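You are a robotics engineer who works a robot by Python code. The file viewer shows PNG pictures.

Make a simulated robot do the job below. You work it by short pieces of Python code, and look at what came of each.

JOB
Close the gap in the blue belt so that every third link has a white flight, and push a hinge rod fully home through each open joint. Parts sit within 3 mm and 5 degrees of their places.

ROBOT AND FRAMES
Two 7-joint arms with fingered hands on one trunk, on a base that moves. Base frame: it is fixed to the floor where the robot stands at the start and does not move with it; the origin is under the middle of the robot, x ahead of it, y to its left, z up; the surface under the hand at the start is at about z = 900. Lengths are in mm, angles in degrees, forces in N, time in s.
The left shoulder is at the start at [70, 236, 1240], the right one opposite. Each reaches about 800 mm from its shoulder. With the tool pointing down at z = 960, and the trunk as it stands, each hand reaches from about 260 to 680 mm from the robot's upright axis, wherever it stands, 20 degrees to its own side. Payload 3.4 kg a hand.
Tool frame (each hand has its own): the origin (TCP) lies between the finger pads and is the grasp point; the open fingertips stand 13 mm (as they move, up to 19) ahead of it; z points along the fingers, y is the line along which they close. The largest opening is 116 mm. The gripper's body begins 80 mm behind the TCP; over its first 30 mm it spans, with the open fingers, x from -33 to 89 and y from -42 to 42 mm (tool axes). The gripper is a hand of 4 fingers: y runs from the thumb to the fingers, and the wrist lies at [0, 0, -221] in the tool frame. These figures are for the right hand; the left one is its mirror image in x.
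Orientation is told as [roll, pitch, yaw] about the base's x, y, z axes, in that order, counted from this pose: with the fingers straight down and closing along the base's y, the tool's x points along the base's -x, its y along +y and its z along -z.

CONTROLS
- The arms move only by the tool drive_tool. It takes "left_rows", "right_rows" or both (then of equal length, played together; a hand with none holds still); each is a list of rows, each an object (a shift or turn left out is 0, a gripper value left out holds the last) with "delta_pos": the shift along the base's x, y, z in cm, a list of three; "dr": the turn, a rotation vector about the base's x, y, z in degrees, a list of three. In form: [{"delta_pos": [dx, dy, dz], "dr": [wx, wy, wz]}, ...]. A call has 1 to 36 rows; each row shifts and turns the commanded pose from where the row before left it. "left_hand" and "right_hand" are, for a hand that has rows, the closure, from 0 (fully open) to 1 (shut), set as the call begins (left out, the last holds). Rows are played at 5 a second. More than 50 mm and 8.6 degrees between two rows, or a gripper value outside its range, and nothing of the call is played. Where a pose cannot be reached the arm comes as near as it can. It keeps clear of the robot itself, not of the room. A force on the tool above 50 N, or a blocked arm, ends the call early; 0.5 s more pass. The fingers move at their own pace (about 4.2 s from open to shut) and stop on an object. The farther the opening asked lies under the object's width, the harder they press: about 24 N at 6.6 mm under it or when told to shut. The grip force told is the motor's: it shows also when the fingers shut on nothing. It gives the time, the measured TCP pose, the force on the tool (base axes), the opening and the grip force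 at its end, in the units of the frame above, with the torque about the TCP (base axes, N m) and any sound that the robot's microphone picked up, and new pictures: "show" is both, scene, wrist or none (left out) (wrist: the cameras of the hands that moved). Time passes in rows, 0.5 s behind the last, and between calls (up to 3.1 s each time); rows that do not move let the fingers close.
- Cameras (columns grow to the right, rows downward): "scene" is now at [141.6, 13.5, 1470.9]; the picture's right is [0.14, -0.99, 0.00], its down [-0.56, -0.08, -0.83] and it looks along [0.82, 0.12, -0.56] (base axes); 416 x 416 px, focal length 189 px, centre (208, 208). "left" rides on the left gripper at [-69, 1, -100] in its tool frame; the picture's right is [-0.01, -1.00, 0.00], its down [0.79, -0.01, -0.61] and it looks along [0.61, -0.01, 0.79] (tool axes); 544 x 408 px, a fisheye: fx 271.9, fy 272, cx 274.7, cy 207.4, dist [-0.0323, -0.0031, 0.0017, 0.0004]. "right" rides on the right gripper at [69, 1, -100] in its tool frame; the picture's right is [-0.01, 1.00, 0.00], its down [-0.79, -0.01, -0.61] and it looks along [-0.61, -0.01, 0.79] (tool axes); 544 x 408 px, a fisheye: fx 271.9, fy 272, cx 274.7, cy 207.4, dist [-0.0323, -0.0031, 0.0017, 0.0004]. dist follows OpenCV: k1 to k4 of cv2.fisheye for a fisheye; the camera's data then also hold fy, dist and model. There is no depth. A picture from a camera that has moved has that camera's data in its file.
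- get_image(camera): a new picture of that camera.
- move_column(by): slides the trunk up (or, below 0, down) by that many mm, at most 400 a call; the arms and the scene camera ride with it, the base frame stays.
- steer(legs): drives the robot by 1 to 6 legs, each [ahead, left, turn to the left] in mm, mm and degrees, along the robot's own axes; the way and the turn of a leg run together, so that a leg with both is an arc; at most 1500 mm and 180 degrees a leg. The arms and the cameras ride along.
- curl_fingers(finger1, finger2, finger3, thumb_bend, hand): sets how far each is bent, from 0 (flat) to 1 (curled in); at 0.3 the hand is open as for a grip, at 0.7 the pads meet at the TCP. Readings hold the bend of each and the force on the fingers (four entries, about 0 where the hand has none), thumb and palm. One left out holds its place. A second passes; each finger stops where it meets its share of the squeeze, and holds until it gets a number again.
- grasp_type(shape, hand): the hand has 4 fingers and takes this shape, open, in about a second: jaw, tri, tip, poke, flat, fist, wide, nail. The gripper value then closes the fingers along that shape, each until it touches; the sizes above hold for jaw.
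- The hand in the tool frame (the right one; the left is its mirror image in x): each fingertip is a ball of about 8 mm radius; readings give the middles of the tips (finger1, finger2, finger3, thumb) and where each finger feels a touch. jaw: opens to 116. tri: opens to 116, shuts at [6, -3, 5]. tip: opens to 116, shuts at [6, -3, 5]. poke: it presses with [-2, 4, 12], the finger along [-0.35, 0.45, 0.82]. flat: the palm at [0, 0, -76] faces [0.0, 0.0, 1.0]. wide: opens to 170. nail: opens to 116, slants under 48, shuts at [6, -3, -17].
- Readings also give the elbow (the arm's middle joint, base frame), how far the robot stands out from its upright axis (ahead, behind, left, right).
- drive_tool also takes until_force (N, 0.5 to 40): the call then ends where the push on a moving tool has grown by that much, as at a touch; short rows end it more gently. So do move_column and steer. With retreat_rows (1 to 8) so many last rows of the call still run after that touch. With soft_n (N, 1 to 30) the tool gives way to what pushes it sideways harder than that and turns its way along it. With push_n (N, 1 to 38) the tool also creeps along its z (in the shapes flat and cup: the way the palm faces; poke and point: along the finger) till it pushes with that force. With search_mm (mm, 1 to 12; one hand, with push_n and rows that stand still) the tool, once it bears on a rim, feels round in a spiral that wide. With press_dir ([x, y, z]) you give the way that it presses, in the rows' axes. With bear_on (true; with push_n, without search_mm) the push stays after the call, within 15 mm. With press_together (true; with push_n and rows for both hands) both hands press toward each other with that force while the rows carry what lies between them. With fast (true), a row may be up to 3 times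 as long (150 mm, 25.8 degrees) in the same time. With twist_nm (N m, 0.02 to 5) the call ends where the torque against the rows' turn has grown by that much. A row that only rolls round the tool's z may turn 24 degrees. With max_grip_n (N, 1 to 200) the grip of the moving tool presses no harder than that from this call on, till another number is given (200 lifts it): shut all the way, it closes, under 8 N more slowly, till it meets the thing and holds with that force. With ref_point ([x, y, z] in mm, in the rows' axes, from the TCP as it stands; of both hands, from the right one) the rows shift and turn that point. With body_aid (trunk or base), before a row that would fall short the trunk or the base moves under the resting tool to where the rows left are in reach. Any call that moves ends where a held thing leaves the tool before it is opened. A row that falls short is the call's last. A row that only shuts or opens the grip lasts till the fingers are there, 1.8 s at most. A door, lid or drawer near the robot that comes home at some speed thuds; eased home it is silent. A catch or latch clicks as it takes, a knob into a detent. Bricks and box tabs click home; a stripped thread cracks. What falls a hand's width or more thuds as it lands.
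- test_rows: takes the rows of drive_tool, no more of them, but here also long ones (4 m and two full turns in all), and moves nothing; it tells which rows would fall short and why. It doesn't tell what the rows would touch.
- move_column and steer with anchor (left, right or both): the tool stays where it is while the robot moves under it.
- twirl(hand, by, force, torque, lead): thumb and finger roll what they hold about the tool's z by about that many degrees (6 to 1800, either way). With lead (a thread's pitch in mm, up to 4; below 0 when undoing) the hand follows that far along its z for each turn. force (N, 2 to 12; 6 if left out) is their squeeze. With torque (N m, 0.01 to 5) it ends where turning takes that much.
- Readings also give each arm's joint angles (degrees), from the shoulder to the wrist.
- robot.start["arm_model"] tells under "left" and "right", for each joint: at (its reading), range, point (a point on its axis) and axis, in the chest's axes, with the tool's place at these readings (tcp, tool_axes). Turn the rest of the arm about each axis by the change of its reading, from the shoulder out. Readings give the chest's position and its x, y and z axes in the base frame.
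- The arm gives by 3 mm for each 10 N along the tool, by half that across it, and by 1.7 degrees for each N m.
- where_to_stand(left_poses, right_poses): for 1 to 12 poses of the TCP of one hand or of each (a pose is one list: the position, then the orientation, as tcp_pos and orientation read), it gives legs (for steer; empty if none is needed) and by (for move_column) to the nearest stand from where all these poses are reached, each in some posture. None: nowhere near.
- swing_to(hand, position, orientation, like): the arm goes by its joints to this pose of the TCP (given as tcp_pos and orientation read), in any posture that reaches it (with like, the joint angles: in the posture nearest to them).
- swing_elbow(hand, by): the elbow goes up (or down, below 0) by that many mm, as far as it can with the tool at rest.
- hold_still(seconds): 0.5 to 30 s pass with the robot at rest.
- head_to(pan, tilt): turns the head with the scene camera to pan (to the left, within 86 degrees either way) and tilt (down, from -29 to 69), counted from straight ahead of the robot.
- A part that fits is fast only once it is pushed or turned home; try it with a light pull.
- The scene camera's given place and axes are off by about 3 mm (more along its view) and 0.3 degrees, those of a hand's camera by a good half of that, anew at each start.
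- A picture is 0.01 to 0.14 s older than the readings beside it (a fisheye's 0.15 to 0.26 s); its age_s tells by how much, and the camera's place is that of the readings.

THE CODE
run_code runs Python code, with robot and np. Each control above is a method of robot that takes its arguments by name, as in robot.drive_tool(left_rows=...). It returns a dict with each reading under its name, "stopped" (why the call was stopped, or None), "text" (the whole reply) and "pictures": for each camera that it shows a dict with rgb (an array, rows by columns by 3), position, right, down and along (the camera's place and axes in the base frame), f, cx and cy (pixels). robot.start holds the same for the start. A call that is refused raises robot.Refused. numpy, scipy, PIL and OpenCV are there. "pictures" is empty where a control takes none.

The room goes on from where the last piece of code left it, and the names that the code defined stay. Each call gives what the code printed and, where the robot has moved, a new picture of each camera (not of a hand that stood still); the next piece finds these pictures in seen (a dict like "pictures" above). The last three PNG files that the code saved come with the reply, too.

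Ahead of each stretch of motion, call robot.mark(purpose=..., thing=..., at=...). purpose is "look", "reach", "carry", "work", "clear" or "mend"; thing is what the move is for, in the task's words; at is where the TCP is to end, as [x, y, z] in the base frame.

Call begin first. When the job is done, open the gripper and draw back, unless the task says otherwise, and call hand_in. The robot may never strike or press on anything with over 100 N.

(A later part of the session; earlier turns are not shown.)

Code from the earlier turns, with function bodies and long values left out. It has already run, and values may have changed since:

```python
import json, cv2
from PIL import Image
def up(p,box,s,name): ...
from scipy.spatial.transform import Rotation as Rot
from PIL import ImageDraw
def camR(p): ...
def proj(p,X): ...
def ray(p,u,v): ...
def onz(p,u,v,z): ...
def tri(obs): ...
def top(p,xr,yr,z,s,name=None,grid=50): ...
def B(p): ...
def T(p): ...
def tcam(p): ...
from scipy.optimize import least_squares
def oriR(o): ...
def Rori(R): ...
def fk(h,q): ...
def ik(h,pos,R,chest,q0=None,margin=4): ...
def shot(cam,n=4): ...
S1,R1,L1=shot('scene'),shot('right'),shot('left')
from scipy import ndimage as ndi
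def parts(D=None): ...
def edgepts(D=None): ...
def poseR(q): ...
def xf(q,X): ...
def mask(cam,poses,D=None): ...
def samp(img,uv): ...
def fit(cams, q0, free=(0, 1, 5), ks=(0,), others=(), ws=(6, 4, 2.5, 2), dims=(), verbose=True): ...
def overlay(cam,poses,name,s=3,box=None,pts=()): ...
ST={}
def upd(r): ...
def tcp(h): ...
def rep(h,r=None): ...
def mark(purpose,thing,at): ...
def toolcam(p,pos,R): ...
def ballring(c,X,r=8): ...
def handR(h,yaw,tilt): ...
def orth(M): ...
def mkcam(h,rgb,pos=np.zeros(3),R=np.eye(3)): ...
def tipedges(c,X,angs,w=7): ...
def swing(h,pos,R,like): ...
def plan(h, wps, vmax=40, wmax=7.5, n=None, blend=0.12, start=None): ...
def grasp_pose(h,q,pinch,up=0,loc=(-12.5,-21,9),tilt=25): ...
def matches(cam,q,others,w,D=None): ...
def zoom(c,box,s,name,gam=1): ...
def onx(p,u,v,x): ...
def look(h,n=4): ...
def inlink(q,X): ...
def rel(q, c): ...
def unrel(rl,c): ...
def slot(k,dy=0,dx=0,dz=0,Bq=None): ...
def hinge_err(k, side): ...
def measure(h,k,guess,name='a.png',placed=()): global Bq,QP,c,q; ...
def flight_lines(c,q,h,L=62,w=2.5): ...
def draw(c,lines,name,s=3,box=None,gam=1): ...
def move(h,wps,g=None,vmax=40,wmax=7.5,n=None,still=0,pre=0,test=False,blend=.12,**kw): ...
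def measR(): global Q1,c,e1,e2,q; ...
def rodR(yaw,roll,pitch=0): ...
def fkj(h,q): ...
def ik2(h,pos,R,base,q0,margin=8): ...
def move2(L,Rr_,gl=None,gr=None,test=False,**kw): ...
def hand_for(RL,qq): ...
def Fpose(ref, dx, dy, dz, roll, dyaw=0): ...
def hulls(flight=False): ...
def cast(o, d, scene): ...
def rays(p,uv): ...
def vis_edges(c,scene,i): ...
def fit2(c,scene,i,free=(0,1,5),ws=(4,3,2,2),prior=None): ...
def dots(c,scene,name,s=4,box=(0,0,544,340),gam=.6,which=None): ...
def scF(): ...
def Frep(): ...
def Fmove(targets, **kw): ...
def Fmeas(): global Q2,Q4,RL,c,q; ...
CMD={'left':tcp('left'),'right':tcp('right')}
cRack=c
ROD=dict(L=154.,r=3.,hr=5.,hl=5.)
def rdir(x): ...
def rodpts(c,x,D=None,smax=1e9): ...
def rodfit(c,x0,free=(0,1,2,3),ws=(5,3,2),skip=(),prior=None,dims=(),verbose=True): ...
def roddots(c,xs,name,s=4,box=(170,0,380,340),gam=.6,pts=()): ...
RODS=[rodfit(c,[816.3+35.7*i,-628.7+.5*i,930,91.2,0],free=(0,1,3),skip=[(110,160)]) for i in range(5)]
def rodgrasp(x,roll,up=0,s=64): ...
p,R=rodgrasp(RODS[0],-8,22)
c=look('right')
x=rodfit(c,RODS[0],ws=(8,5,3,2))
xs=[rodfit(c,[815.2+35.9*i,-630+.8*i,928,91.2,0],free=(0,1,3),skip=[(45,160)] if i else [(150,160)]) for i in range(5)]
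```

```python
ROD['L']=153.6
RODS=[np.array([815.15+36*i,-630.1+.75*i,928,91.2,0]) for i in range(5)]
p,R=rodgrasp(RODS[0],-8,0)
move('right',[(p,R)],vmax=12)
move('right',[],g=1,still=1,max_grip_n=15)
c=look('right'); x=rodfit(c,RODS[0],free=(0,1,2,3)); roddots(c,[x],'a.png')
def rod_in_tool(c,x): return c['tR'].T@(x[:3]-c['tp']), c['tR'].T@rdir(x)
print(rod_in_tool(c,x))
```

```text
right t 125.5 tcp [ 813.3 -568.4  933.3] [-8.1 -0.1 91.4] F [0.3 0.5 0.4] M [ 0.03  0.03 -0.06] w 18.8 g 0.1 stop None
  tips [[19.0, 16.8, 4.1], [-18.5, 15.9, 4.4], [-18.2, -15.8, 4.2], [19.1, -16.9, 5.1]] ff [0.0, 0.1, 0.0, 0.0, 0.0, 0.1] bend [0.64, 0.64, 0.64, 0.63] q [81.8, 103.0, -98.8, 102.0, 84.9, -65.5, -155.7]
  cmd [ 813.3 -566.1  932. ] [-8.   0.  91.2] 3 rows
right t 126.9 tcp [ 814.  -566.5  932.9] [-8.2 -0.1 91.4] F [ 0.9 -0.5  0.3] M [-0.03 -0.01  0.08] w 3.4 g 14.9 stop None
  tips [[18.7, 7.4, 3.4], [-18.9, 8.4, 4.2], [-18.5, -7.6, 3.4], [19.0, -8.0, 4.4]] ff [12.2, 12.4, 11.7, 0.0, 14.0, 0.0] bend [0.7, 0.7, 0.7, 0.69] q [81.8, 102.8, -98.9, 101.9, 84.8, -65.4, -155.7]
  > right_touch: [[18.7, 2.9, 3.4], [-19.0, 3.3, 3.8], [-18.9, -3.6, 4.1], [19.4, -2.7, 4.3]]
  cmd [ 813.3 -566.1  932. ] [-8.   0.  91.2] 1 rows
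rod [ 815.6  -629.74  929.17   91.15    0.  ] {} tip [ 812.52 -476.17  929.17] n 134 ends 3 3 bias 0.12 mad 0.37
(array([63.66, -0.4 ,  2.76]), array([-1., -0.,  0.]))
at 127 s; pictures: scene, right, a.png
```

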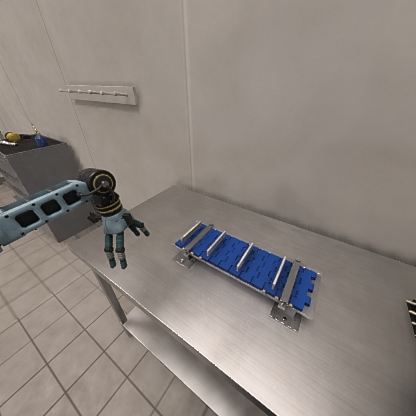

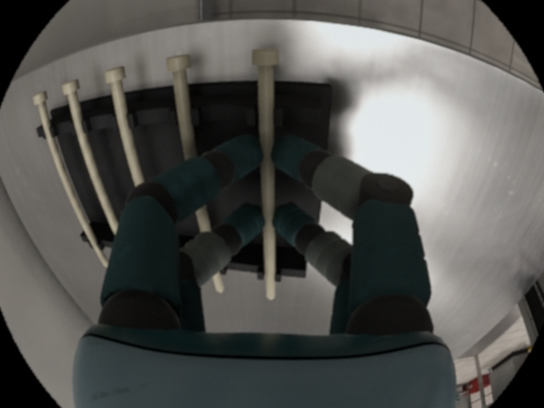

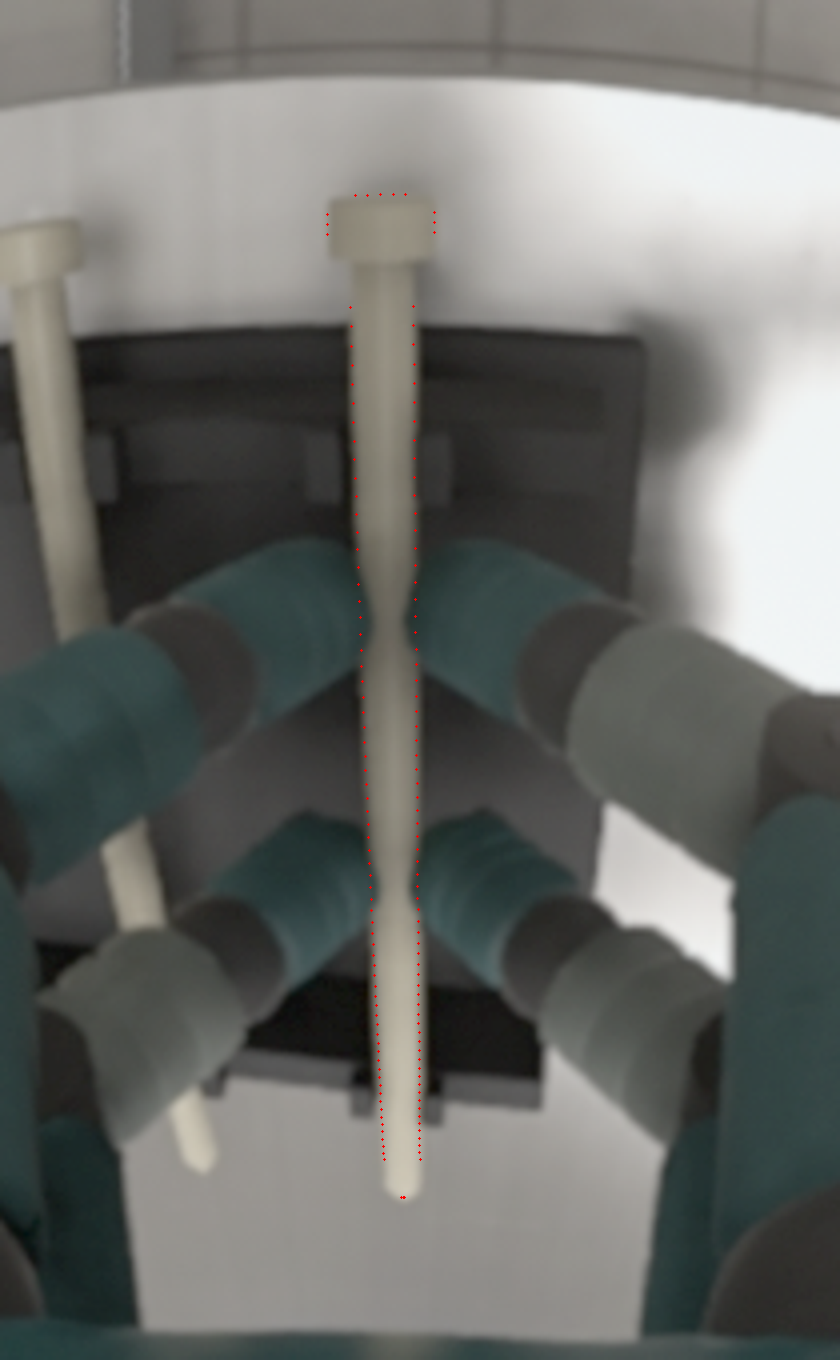

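```python
RIT=rod_in_tool(c,x); BR=np.array([810,3,950,0,0,-.3])
def hole(k,Bq=None,d=0): return xf(BR if Bq is None else Bq,[-75+d,38*k,7])
def pre_insert(k,roll,d):
    R=rodR(BR[5],roll); tip=RIT[0]+RIT[1]*ROD['L']; return hole(k,d=d)-R@tip,R
def carry_wps(k,roll,d=-15):
    p0,R0_=CMD['right']; p,R=pre_insert(k,roll,d)
    return [(p0+[0,0,45],R0_),(np.array([660,-370,1000.]),rodR(62,0)),(np.array([p[0]-28,p[1]-90,982.]),rodR(8,roll)),(p,R)]
wps=carry_wps(2,8)
move('right',wps,test=True); move('right',wps+[pre_insert(2,8,62),(pre_insert(2,8,62)[0]-[95,0,0],wps[-1][1])],test=True)
```

```text
20 ['every row is in reach']
25 ['every row is in reach']
at 127 s; pictures: scene
```

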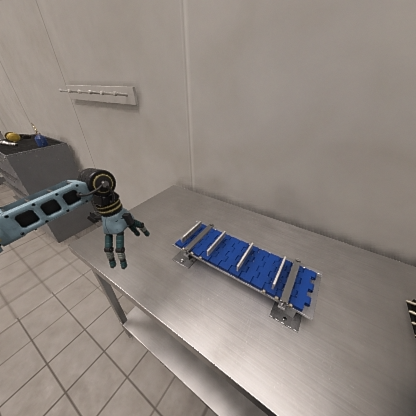

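```python
mark('carry','hinge rod',pre_insert(2,8,60)[0])
move('right',wps,vmax=45,blend=.04)
c=look('right'); cl=look('left')
def rod_world(c):
    o=c['tp']+c['tR']@RIT[0]; a=c['tR']@RIT[1]; return np.r_[o,np.degrees(np.arctan2(a[1],a[0])),np.degrees(np.arcsin(a[2]))]
def holepts(Bq,ks):
    an=np.linspace(0,2*np.pi,12,endpoint=False)
    return np.concatenate([xf(Bq,np.c_[np.full(12,-75),38*k+3.5*np.cos(an),7+3.5*np.sin(an)]) for k in ks]+[xf(Bq,[[-75,y,z] for y in np.arange(-150,190,9.5) for z in(0,14)])])
x=rodfit(c,rod_world(c),free=(0,1,2,3,4),prior=(1,0,2,0,2),skip=[(36,54),(74,92)]); roddots(c,[x],'a.png',7,(190,240,350,340),pts=holepts(BR,range(-2,4)))
zoom(cl,(210,220,380,340),7,'b.png',.7)
```

```text
right t 131.8 tcp [630.2  79.8 959.7] [ 7.8 -0.2 -0.1] F [-0.6 -0.2 -0.4] M [-0.01 -0.04 -0.02] w 3.3 g 15.1 stop None
  tips [[18.7, 7.4, 3.4], [-18.9, 8.4, 4.2], [-18.5, -7.6, 3.4], [19.0, -8.0, 4.4]] ff [14.2, 13.2, 13.0, 0.1, 14.2, 0.0] bend [0.7, 0.7, 0.7, 0.69] q [82.0, -0.8, -91.4, 73.0, 81.0, -78.6, 9.9]
  > right_touch: [[18.9, 3.4, 3.9], [-19.3, 3.2, 4.3], [-18.6, -2.9, 3.9], [19.4, -2.7, 3.9]]
  cmd [630.5  80.5 960.2] [ 8.   0.  -0.3] 18 rows
rod [566.66  81.6  957.32  -0.85   0.96] {} tip [720.22  79.32 959.89] n 111 ends 5 3 bias -0.16 mad 0.17
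at 132 s; pictures: scene, right, a.png, b.png
```

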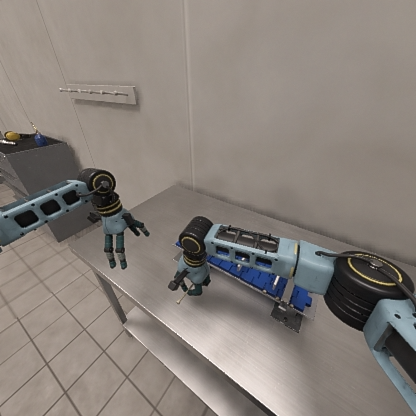

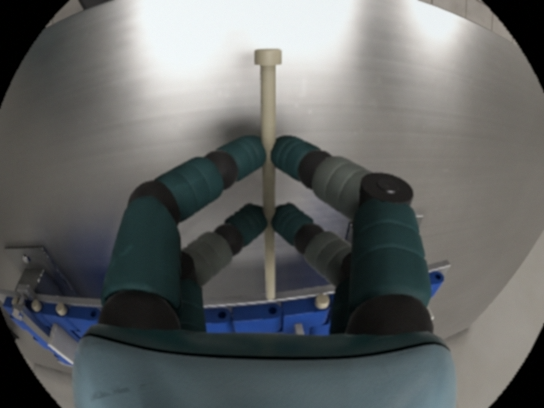

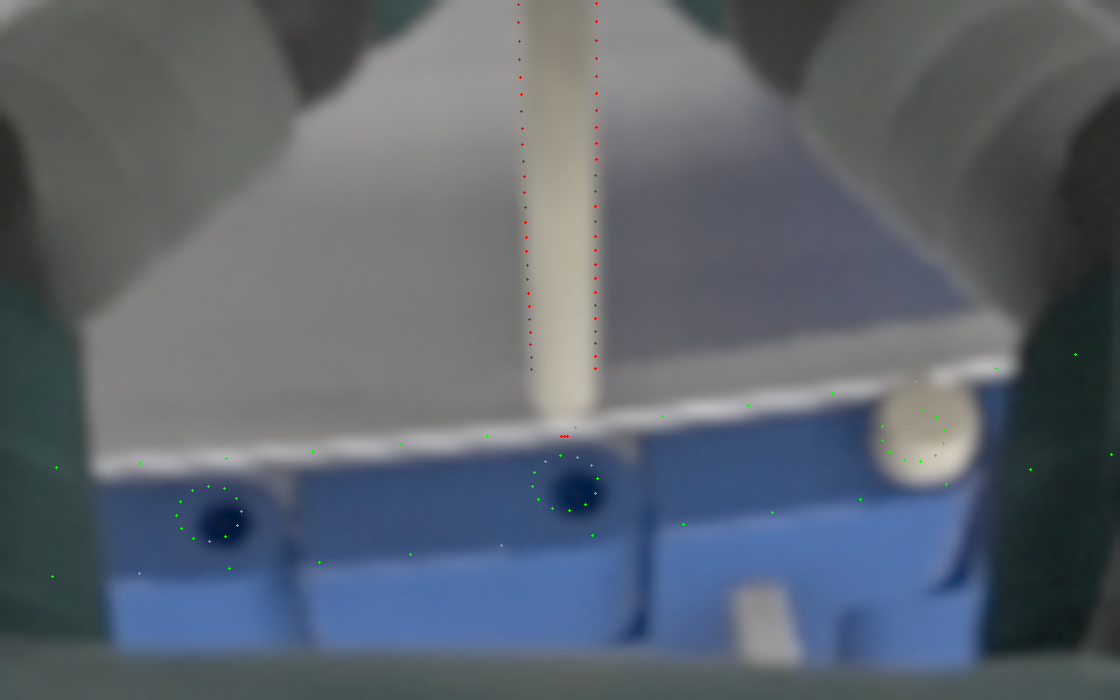

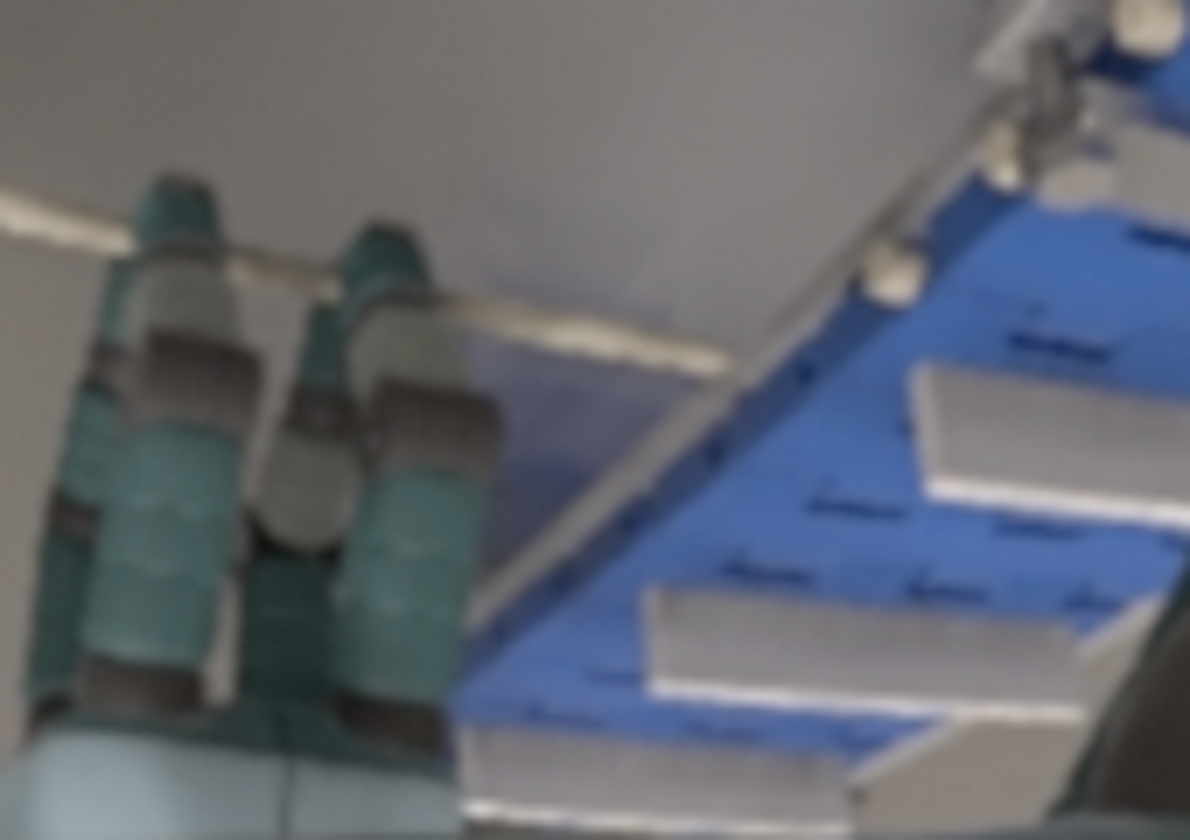

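```python
def blob(c,X,rad=4,sig=None):
    uv=proj(c,X); d=np.linalg.norm(X-c['position']); sig=sig or 272*1.7/d
    img=c['rgb'].astype(float).sum(2); u0,v0=uv.round().astype(int); s=8; w=rad+8
    pt=cv2.resize(np.log(img[v0-w:v0+w+1,u0-w:u0+w+1]),None,fx=s,fy=s,interpolation=cv2.INTER_CUBIC)
    med=np.percentile(pt,25); pt=np.minimum(pt,med)
    g=ndi.gaussian_filter(pt,sig*s*.7); yy,xx=np.mgrid[:g.shape[0],:g.shape[1]]
    uu=(xx+.5)/s-.5+u0-w; vv=(yy+.5)/s-.5+v0-w; g[np.hypot(uu-uv[0],vv-uv[1])>rad]=99
    k=np.unravel_index(g.argmin(),g.shape); return np.array([uu[k],vv[k]])
def ridge(c,x,ss,w=5):
    img=c['rgb'].astype(float); f=img[...,0]-img[...,2]+.15*img.sum(2)/3; out=[]; ts=np.arange(-w,w+.01,.125)
    for s in ss:
        X=x[:3]+rdir(x)*s; uv=proj(c,X); d=proj(c,X+rdir(x))-uv; d/=np.linalg.norm(d); n=np.array([-d[1],d[0]])
        if uv[1]>332: continue
        pr=sum(samp(f,uv+np.arange(-w-4,w+4.01,.125)[:,None]*n+d*k) for k in(-1,0,1))/3
        g=-ndi.gaussian_filter1d(pr,1.4*8,order=2)[32:-32]*64; k=g.argmax()
        if 0<k<len(ts)-1 and g[k]>1: out.append((s,uv+ts[k]*n,n))
    return out
def align(k,name='a.png',Hguess=None,smax=147,upd_rit=True):
    global c,cl,x,H,RIT,tip
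    c=look('right'); cl=look('left'); cl['position']=cl['position']+CLOFF
    H=hole(k) if Hguess is None else Hguess
    ur,ul=blob(c,H),blob(cl,H,3); H,res=tri([(c,*ur),(cl,*ul)])
    dr=ray(c,*ur); H=c['position']+dr*((H-c['position'])@dr); dl=ray(cl,*ul); sh=(H-cl['position'])-dl*((H-cl['position'])@dl); cl['position']=cl['position']+sh
    x=rodfit(c,rod_world(c),free=(0,1,3),skip=[(36,54),(74,92),(smax,160)],verbose=False); x1=x.copy()
    S_=np.array([0,5,40,80,120,150.]); uv0=proj(c,x[:3]+rdir(x)*S_[:,None])
    for it in range(2):
        Rg_=ridge(cl,x,list(np.arange(8,30,3))+list(np.arange(102,smax,3)),5 if it==0 else 2.5)
        def f(z):
            uv=proj(c,z[:3]+rdir(z)*S_[:,None]); return np.r_[(uv-uv0)[:,0]*3,(uv-uv0)[0,1]*3,[(proj(cl,z[:3]+rdir(z)*s)-t)@n for s,t,n in Rg_],(z[4]-x1[4])*.5,(z[2]-x1[2])*.01]
        s=least_squares(f,x,loss='soft_l1',f_scale=.3); x=s.x
    tip=x[:3]+rdir(x)*ROD['L']; off=x[:3]+rdir(x)*((H[0]-x[0])/rdir(x)[0])-H
    print('hole',H,'res',res,'shift',sh,'\nrod',x,'n',len(Rg_),'mad %.2f'%np.median(abs(s.fun)),'(from hand only: z tip %.1f)'%(x1[:3]+rdir(x1)*ROD['L'])[2],'\ntip-hole',tip-H,'line at face',off)
    ims=[]
    for cc in(c,cl):
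        u,v=proj(cc,H).round().astype(int); box=(u-45,v-45,u+45,v+25); s_=8
        im=Image.fromarray((255*(cc['rgb']/255.)**.7).astype(np.uint8)).crop(box).resize((90*s_,70*s_),Image.BICUBIC); d=ImageDraw.Draw(im)
        for X,col in [(H,(0,255,0))]+[(x[:3]+rdir(x)*t,(255,0,0)) for t in np.arange(ROD['L'],90,-10)]:
            a,b=(proj(cc,X)+.5-box[:2])*s_; d.ellipse([a-2,b-2,a+2,b+2],fill=col)
        ims.append(np.array(im))
    Image.fromarray(np.hstack(ims)).save(name); return sh
CLOFF=np.zeros(3)
print(proj(cl,hole(2)),210+805/7-.5,220+373/7-.5)
align(2)
```

```text
[323.28 271.76] 324.5 272.7857142857143
hole [735.78  80.82 958.35] res [array([-0.1,  0.6]), array([-0.1, -0.3])] shift [-0.48  0.19 -0.8 ] 
rod [566.65  81.48 958.43  -0.75  -0.02] n 23 mad 0.10 (from hand only: z tip 957.3) 
tip-hole [-15.55  -1.35   0.01] line at face [ 0.   -1.55  0.01]
at 132 s; pictures: a.png
```

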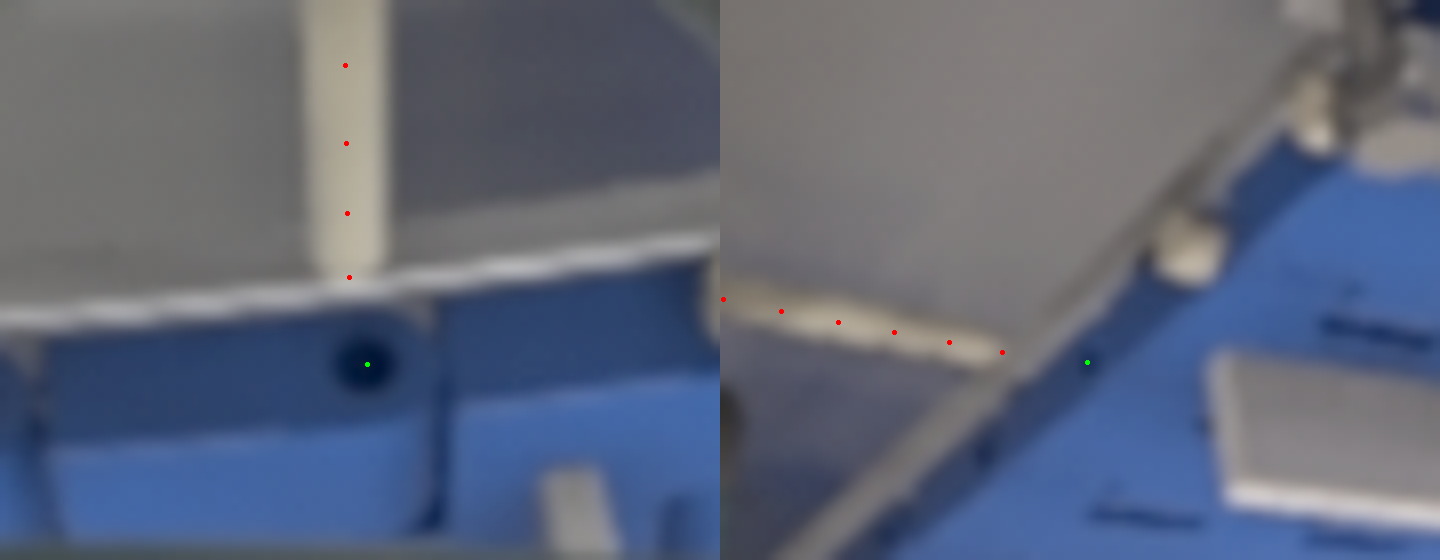

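```python
CLOFF=np.array([-.48,.19,-.8]); RIT=rod_in_tool(c,x)
def rod_to(tipW,yaw=None,pitch=0):
    p,R=CMD['right']; a=rdir(x); b=rdir(np.r_[0,0,0,BR[5] if yaw is None else yaw,pitch]); dR=Rot.from_rotvec(np.cross(a,b)).as_matrix()
    return tipW+dR@(p-tip),dR@R
AXI=rdir(np.r_[0,0,0,BR[5],0])
move('right',[rod_to(H-AXI*8),rod_to(H-AXI*4)],vmax=5,blend=.02)
H1=H.copy(); align(2,Hguess=H)
```

```text
right t 132.8 tcp [641.   79.6 960.1] [ 7.7 -0.1  0.2] F [ 0.2 -0.4 -0.4] M [-0.01  0.    0.03] w 3.3 g 14.5 stop None
  tips [[18.7, 7.4, 3.4], [-18.9, 8.4, 4.2], [-18.5, -7.6, 3.4], [19.0, -8.0, 4.4]] ff [14.2, 13.1, 13.1, 0.1, 14.3, 0.0] bend [0.7, 0.7, 0.7, 0.69] q [81.9, -0.8, -90.9, 70.7, 81.5, -78.8, 7.1]
  > right_touch: [[19.1, 2.3, 3.6], [-18.7, 2.9, 3.3], [-18.7, -3.4, 4.2], [18.8, -2.8, 3.6]]
  cmd [642.   81.2 960.2] [ 8.  -0.   0.2] 4 rows
hole [736.38  82.01 959.25] res [array([ 0.1, -1. ]), array([0.3, 0.5])] shift [ 0.81 -0.28  1.26] 
rod [578.07  81.56 960.69  -0.44  -0.34] n 23 mad 0.04 (from hand only: z tip 958.2) 
tip-hole [-4.72 -1.62  0.52] line at face [ 0.   -1.66  0.49]
at 133 s; pictures: scene, right, a.png
```

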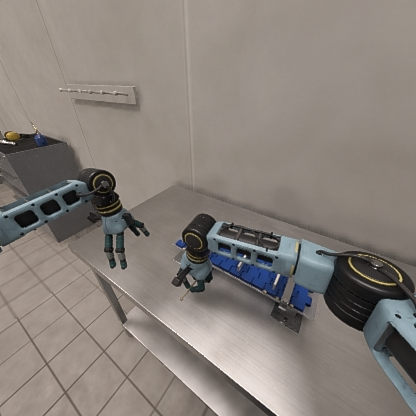

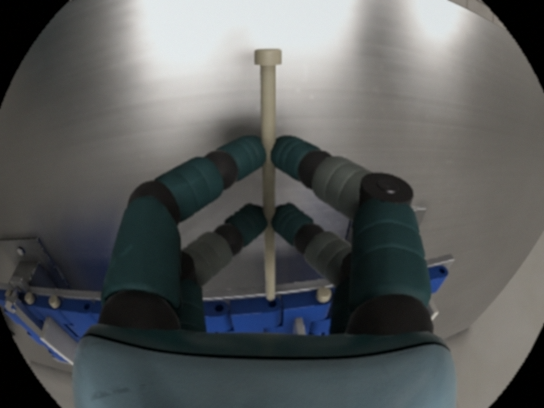

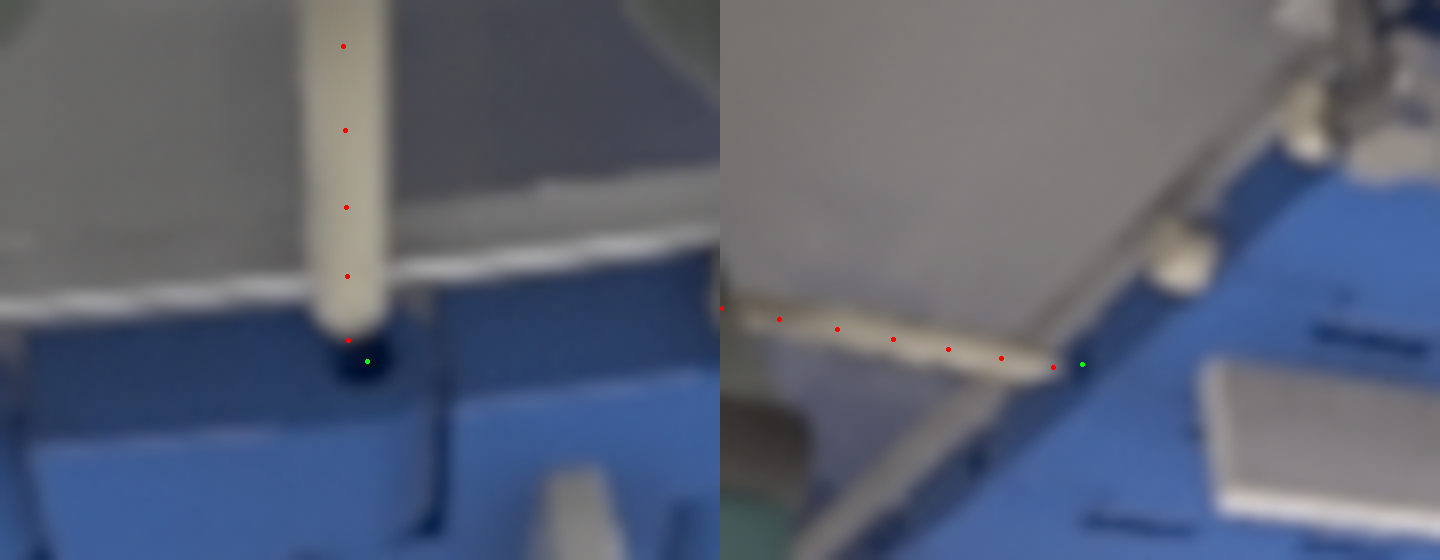

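```python
t0=tip+[0,.7,-.3]
mark('work','hinge rod',rod_to(t0+AXI*62)[0])
move('right',[rod_to(t0+AXI*2,pitch=-.15),rod_to(t0+AXI*62,pitch=-.15)],vmax=4.5,until_force=8,blend=.02)
c=look('right'); cl=look('left'); zoom(c,(170,130,380,340),4,'a.png',.7); zoom(cl,(240,220,380,330),7,'b.png',.7)
```

```text
right t 136.2 tcp [703.   80.2 960.7] [ 7.7 -0.1  0.2] F [ 0.4 -0.2  0.3] M [ 0.    0.01 -0.03] w 3.2 g 15.1 stop None
  tips [[18.7, 7.4, 3.4], [-18.9, 8.4, 4.2], [-18.5, -7.6, 3.4], [19.0, -8.0, 4.4]] ff [14.4, 13.4, 13.5, 0.0, 14.4, 0.0] bend [0.7, 0.7, 0.7, 0.69] q [81.6, -2.1, -88.7, 57.2, 82.6, -78.9, -5.5]
  > right_touch: [[19.0, 2.7, 2.6], [-19.0, 3.1, 4.8], [-18.6, -3.4, 4.3], [19.4, -2.7, 3.8]]
  cmd [704.   81.3 959.6] [ 8.  -0.2  0.3] 15 rows
at 136 s; pictures: scene, right, a.png, b.png
```

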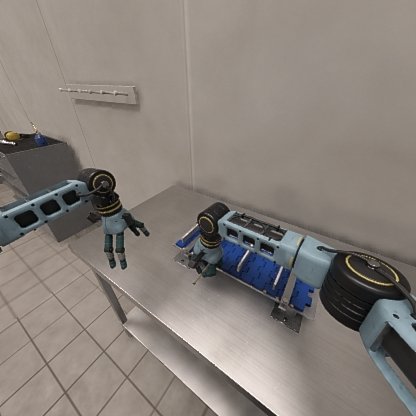

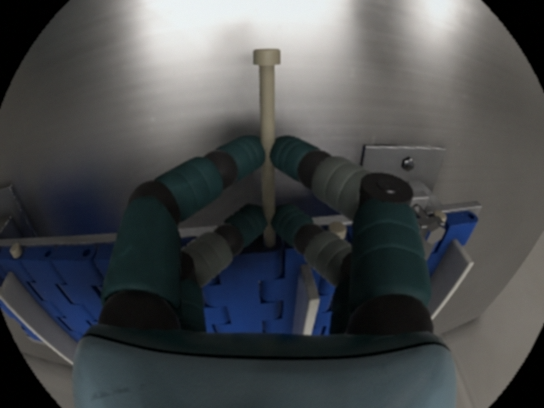

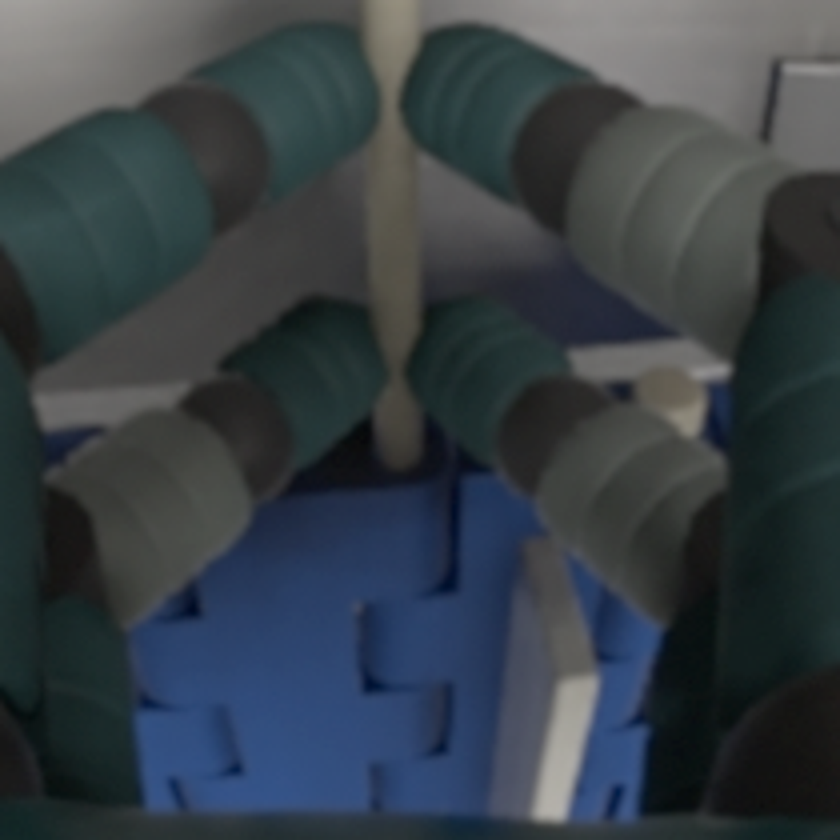

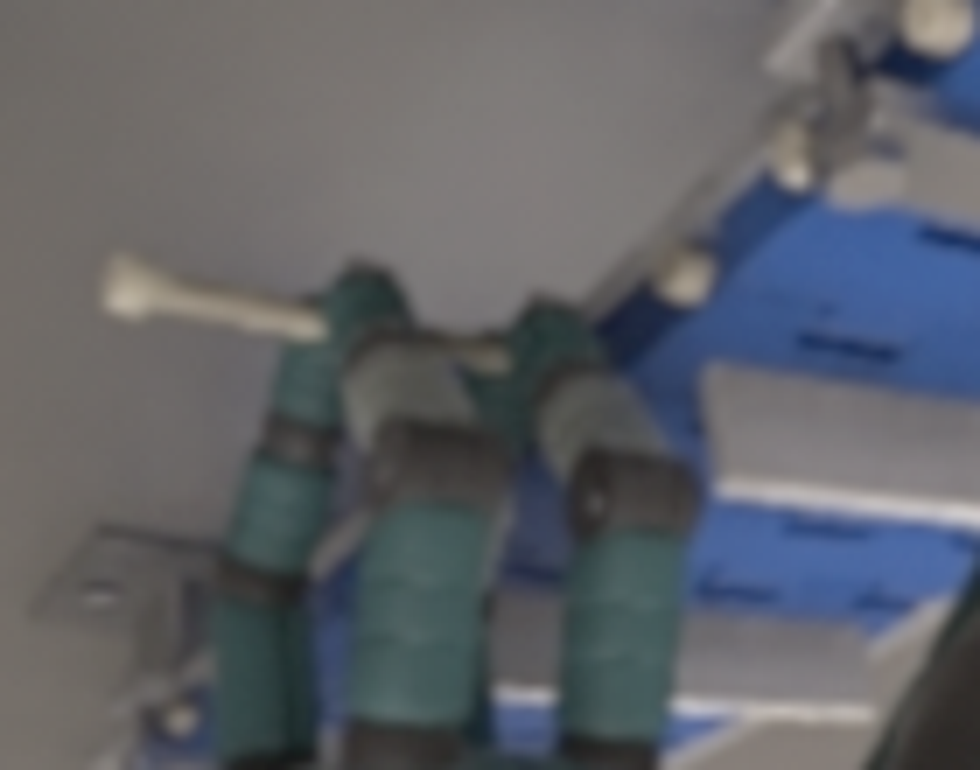

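```python
def free_fingers(h): return max(ST[h+'_finger forces'])<.5
def behind():
    global c,cl,x
    move('right',[],g=.82,still=1)
    assert free_fingers('right') and ST['right_gripper_width']>17
    c=look('right'); x=rodfit(c,rod_world(c),free=(0,1,3),skip=[(90,160)])
    p,R=CMD['right']; back=(R.T@(x[:3]-p))[0]+33
    move('right',[(p-AXI*back,R)],vmax=30)
    move('right',[],g=1,still=1,max_grip_n=10)
    c=look('right'); cl=look('left'); cl['position']=cl['position']+CLOFF
    x=rodfit(c,x,free=(0,1,3),skip=[(90,160)]); print(rod_in_tool(c,x))
    roddots(c,[x],'a.png',5,(190,180,350,340)); zoom(cl,(130,200,350,320),6,'b.png',.7)
behind()
```

```text
right t 137.2 tcp [703.3  80.2 960.7] [ 7.7 -0.2  0.2] F [ 0.6 -0.   0.4] M [-0.04  0.02  0.01] w 21.4 g 0.1 stop None
  tips [[19.7, 17.6, 4.3], [-19.2, 18.2, 3.4], [-19.0, -17.8, 3.9], [18.6, -18.8, 5.2]] ff [0.0, 0.0, 0.1, 0.0, 0.0, 0.0] bend [0.63, 0.63, 0.63, 0.63] q [81.6, -2.1, -88.8, 57.2, 82.6, -78.9, -5.5]
  cmd [704.   81.3 959.6] [ 8.  -0.2  0.3] 1 rows
rod [639.92  80.66 957.77   0.12  -0.02] {} tip [793.52  80.98 957.71] n 84 ends 5 0 bias -0.24 mad 0.24
right t 138.7 tcp [608.2  79.7 961.5] [ 7.9 -0.2  0.2] F [ 0.1 -0.5 -0.7] M [ 0.01 -0.01 -0.04] w 21.7 g 0.1 stop None
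  tips [[19.7, 17.6, 4.3], [-19.2, 18.2, 3.4], [-19.0, -17.8, 3.9], [18.6, -18.8, 5.2]] ff [0.0, 0.1, 0.0, 0.1, 0.0, 0.0] bend [0.63, 0.63, 0.63, 0.63] q [82.2, -1.5, -91.8, 76.2, 80.5, -79.0, 13.5]
  cmd [606.9  81.9 959.6] [ 8.  -0.2  0.3] 5 rows
right t 140.2 tcp [608.1  79.7 961.5] [ 7.9 -0.1  0.2] F [-1.  -0.4 -0.3] M [0.   0.   0.02] w 0.1 g 3.2 stop None
  tips [[18.9, 8.1, 5.7], [-18.9, 6.8, 5.0], [-18.8, -7.0, 5.2], [19.1, -4.8, 5.1]] ff [0.0, 0.0, 0.0, 0.0, 0.1, 0.1] bend [0.7, 0.7, 0.7, 0.7] q [82.1, -1.5, -91.7, 76.2, 80.6, -79.0, 13.4]
  cmd [606.9  81.9 959.6] [ 8.  -0.2  0.3] 1 rows
rod [644.4   81.12 957.77   0.08  -0.02] {} tip [798.    81.35 957.71] n 81 ends 5 0 bias -0.06 mad 0.11
(array([-37.48,  -1.11,   1.74]), array([-1., -0.,  0.]))
at 140 s; pictures: scene, right, a.png, b.png
```

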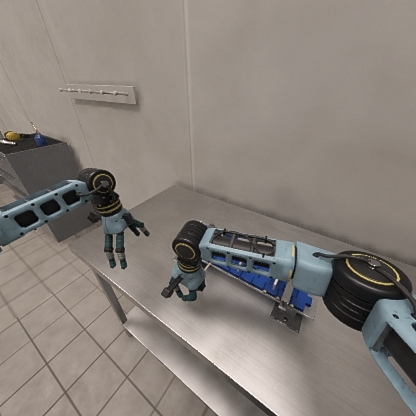

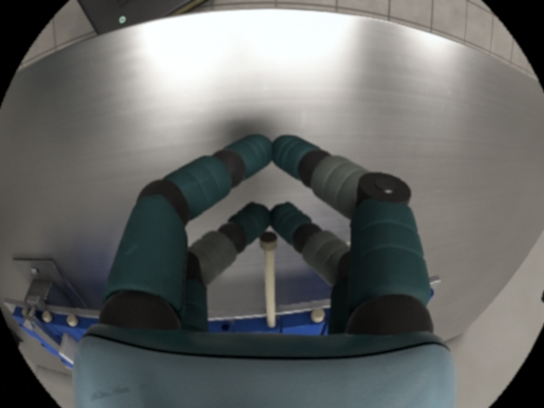

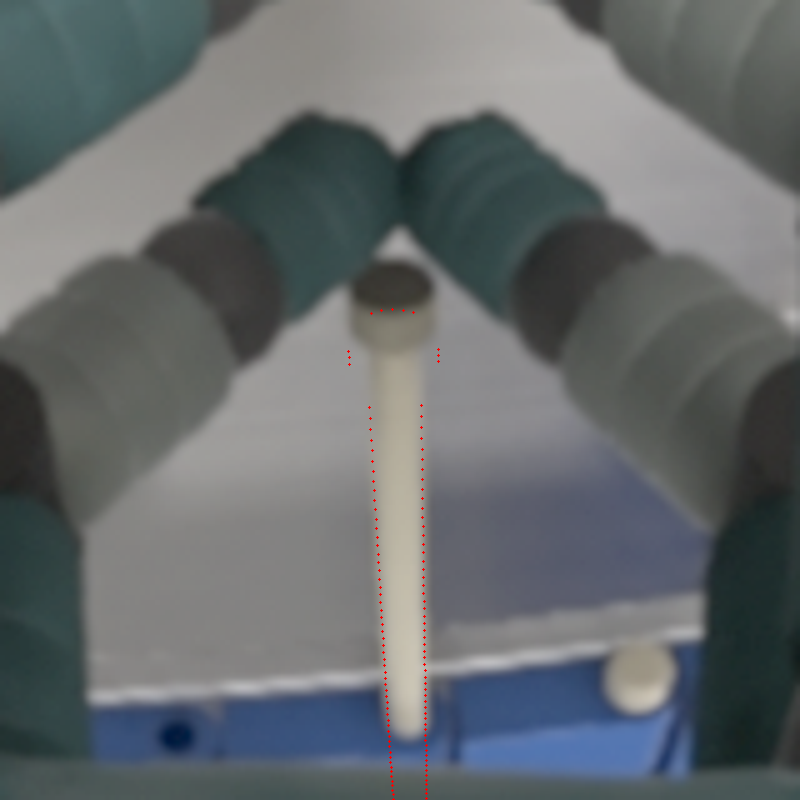

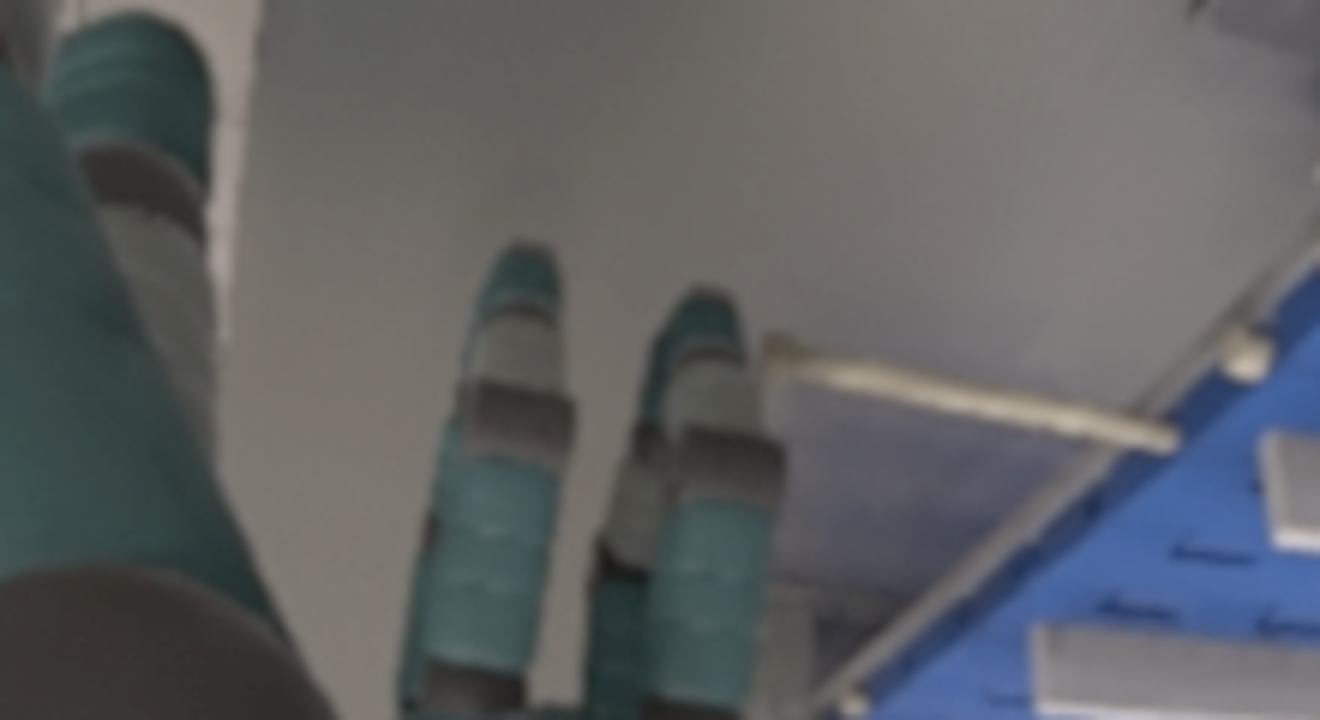

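```python
p,R=CMD['right']
move('right',[(p+AXI*4+[0,-.9,0],R),(p+AXI*102+[0,-.9,0],R)],vmax=5,until_force=12,blend=.02)
def after():
    global c,cl
    c=look('right'); cl=look('left'); zoom(c,(170,180,380,340),5,'a.png',.7); zoom(cl,(260,230,380,320),8,'b.png',.7)
after(); print(ST['text'][:300])
```

```text
right t 145.0 tcp [706.1  80.9 960.7] [7.8 0.  0.3] F [-6.9  0.4 -0.2] M [0.   0.06 0.02] w 0.1 g 3.2 stop None
  tips [[19.7, 7.8, 3.4], [-18.7, 7.0, 3.8], [-19.1, -7.4, 4.0], [18.5, -4.7, 4.0]] ff [0.0, 5.0, 5.0, 0.0, 0.0, 0.0] bend [0.7, 0.71, 0.71, 0.7] q [82.5, -2.2, -90.2, 56.0, 84.6, -78.1, -6.7]
  > right_touch: [-, [-23.6, 3.8, 3.9], [-21.4, -4.2, 4.5], -]
  cmd [708.9  80.4 959.6] [ 8.  -0.2  0.3] 22 rows
time_s: 145.0
left_tcp_pos: [515.3, 394.8, 1045.5]
left_orientation: [-0.1, 10.3, 122.5]
left_force: [0.2, 0.0, 0.2]
left_moment: [0.01, 0.0, 0.0]
left_gripper_width: 114.9
left_grip_force: 0.1
left_shape: tip
left_bend: [0.29, 0.29, 0.3, 0.31]
left_finger forces: [0.0, 0.0, 0.1, 0.0, 0.1, 0.0]
left
at 145 s; pictures: scene, right, a.png, b.png
```

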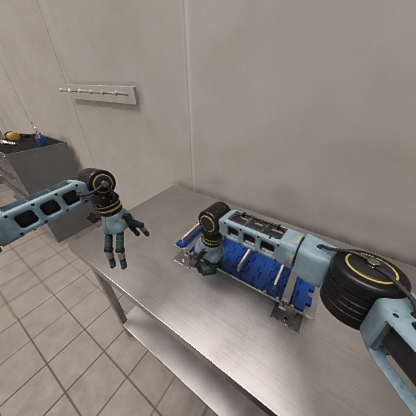

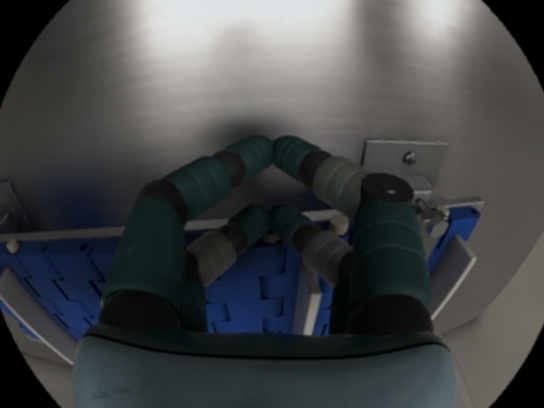

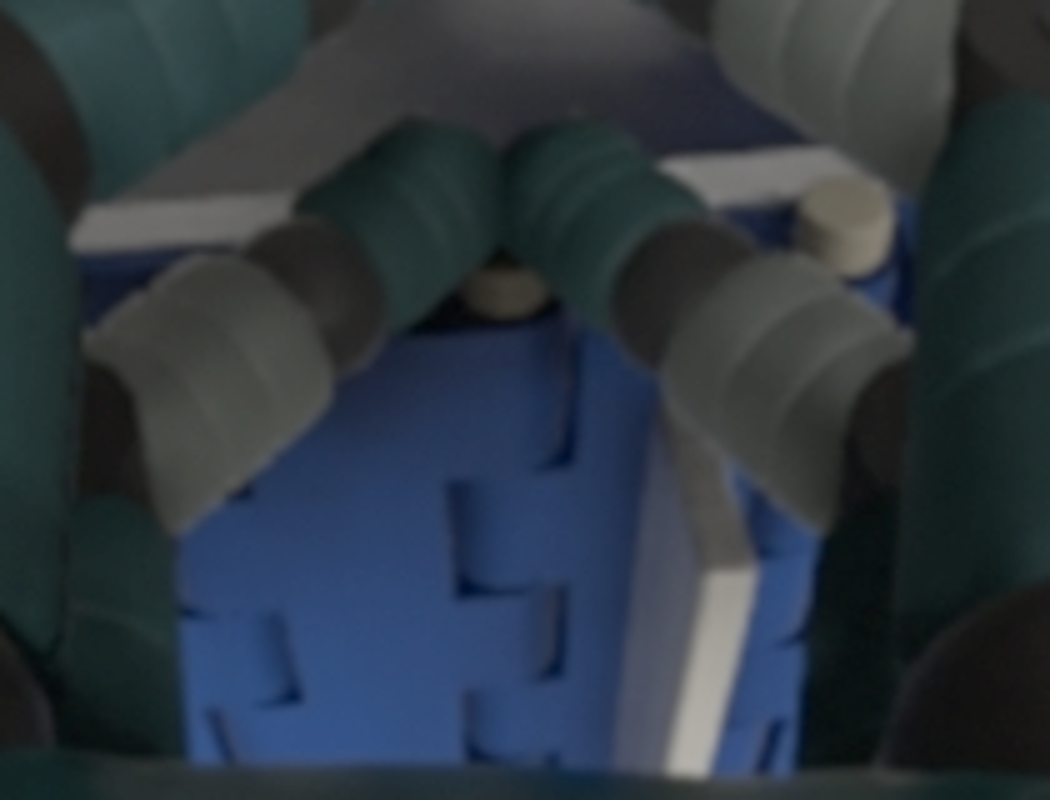

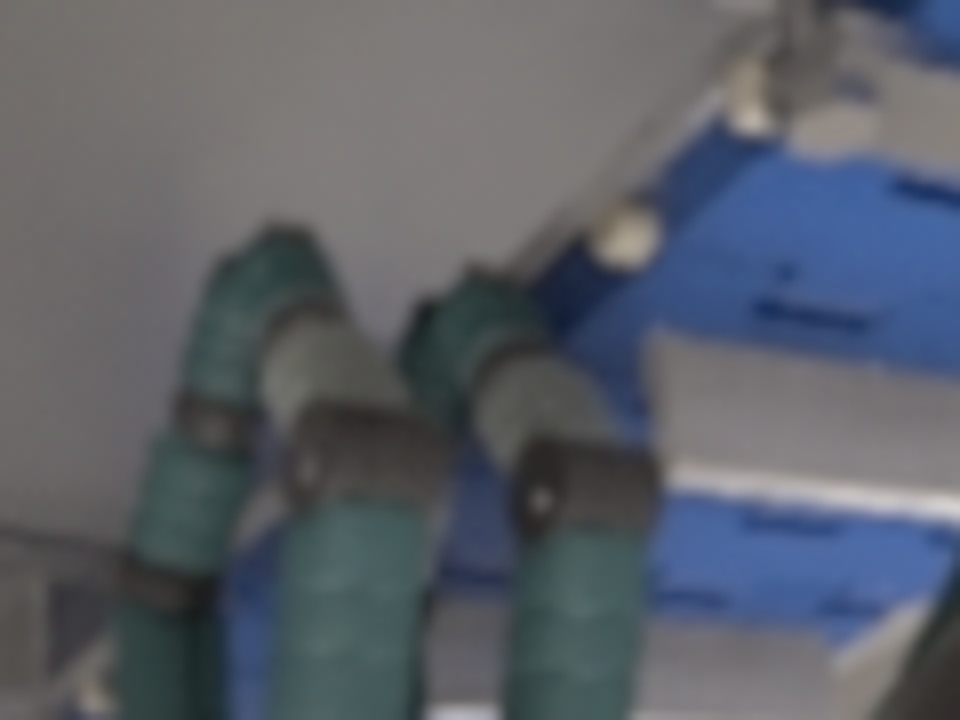

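```python
c_before=c; p,R=CMD['right']
move('right',[(p+AXI*4,R)],vmax=1,until_force=11)
c=look('right')
a=np.hstack([(255*(cc['rgb'][205:270,235:360]/255.)**.6).astype(np.uint8) for cc in(c_before,c)]); Image.fromarray(a).resize((250*6,65*6),Image.BICUBIC).save('a.png')
print([l for l in ST['text'].split('\n') if not l.startswith(('left_','right_'))])
```

```text
right t 146.9 tcp [706.2  79.7 961.9] [7.8 0.2 0.5] F [-15.   -2.    0.9] M [-0.    0.04 -0.07] w 0.1 g 3.2 stop None
  tips [[19.7, 7.8, 3.4], [-19.1, 6.0, 3.8], [-19.1, -7.4, 4.0], [18.5, -4.7, 4.0]] ff [0.1, 8.4, 9.8, 0.0, 0.1, 0.1] bend [0.7, 0.71, 0.7, 0.71] q [82.3, -2.9, -90.0, 54.4, 84.8, -78.1, -7.8]
  > right_touch: [-, [-23.3, 4.2, 3.8], [-23.0, -4.8, 3.4], -]
  cmd [712.9  80.4 959.6] [ 8.  -0.2  0.3] 6 rows
['time_s: 146.9', "right joints allow a turn about the tool's z of: [180.0, -160.0]", 'trunk travel left (down, up): [-749.0, 191.0]', 'robot x, y, heading: [295.0, -160.9, 37.4]', 'stands out: [591.0, 263.0, 524.0, 288.0]', 'chest position: [291.1, -159.3, 1243.1]', 'chest axes: [[0.7948, 0.6069, 0.0], [-0.6069, 0.7948, -0.0027], [-0.0017, 0.0021, 1.0]]', 'head pan, tilt: [8.3, 34.0]']
at 147 s; pictures: scene, a.png
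```

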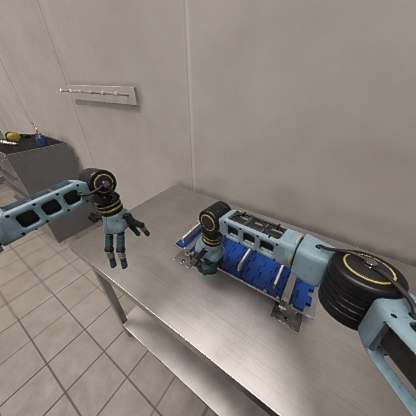

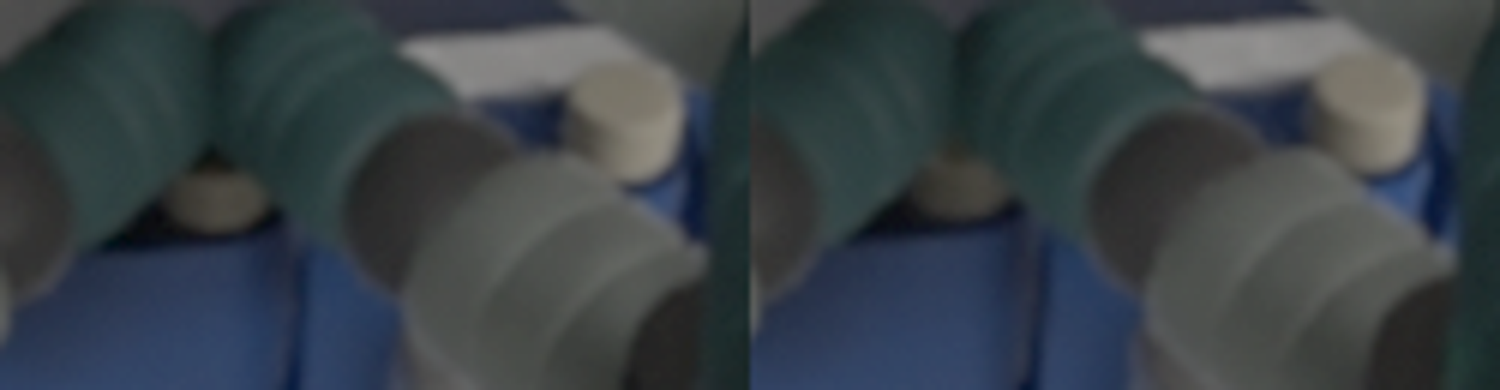

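```python
def fetch(i,roll):
    global c,x
    p0,R0_=CMD['right']; p,R=rodgrasp(RODS[i],roll,22)
    wps=[(p0-AXI*35,R0_),(np.array([650,p0[1]-80,985.]),rodR(10,0)),(np.array([690,-390,1010.]),rodR(66,roll/3)),(rodgrasp(RODS[i],roll,70)[0],R),(p,R)]
    rows,_=plan('right',wps,46,7.8,None,.04); t=robot.test_rows(right_rows=rows)['text']
    assert t.startswith('every row'),t
    mark('reach','hinge rod',rodgrasp(RODS[i],roll,0)[0])
    move('right',wps,g=.85,vmax=46,wmax=7.8,blend=.04)
    c=look('right'); x=rodfit(c,RODS[i],ws=(8,5,3,2)); roddots(c,[x],'a.png',3)
    cl=look('left'); zoom(cl,(250,230,380,335),8,'b.png',.7)
fetch(1,-10)
```

```text
right t 152.0 tcp [ 844.1 -566.6  953.6] [-9.8 -0.1 91.1] F [-0.1 -0.1  0. ] M [ 0.01 -0.   -0.05] w 17.4 g 0.1 stop None
  tips [[19.5, 17.2, 5.0], [-19.0, 17.0, 5.4], [-18.9, -15.9, 4.8], [19.4, -17.1, 4.8]] ff [0.0, 0.0, 0.1, 0.0, 0.0, 0.1] bend [0.64, 0.64, 0.64, 0.64] q [84.0, 99.2, -96.5, 96.9, 85.5, -68.3, -156.9]
  cmd [ 845.3 -565.5  953.6] [-10.    0.   91.2] 19 rows
rod [ 851.87 -628.35  931.17   91.      0.  ] {} tip [ 849.18 -474.78  931.17] n 148 ends 5 3 bias 0.13 mad 0.13
at 152 s; pictures: scene, right, a.png, b.png
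```

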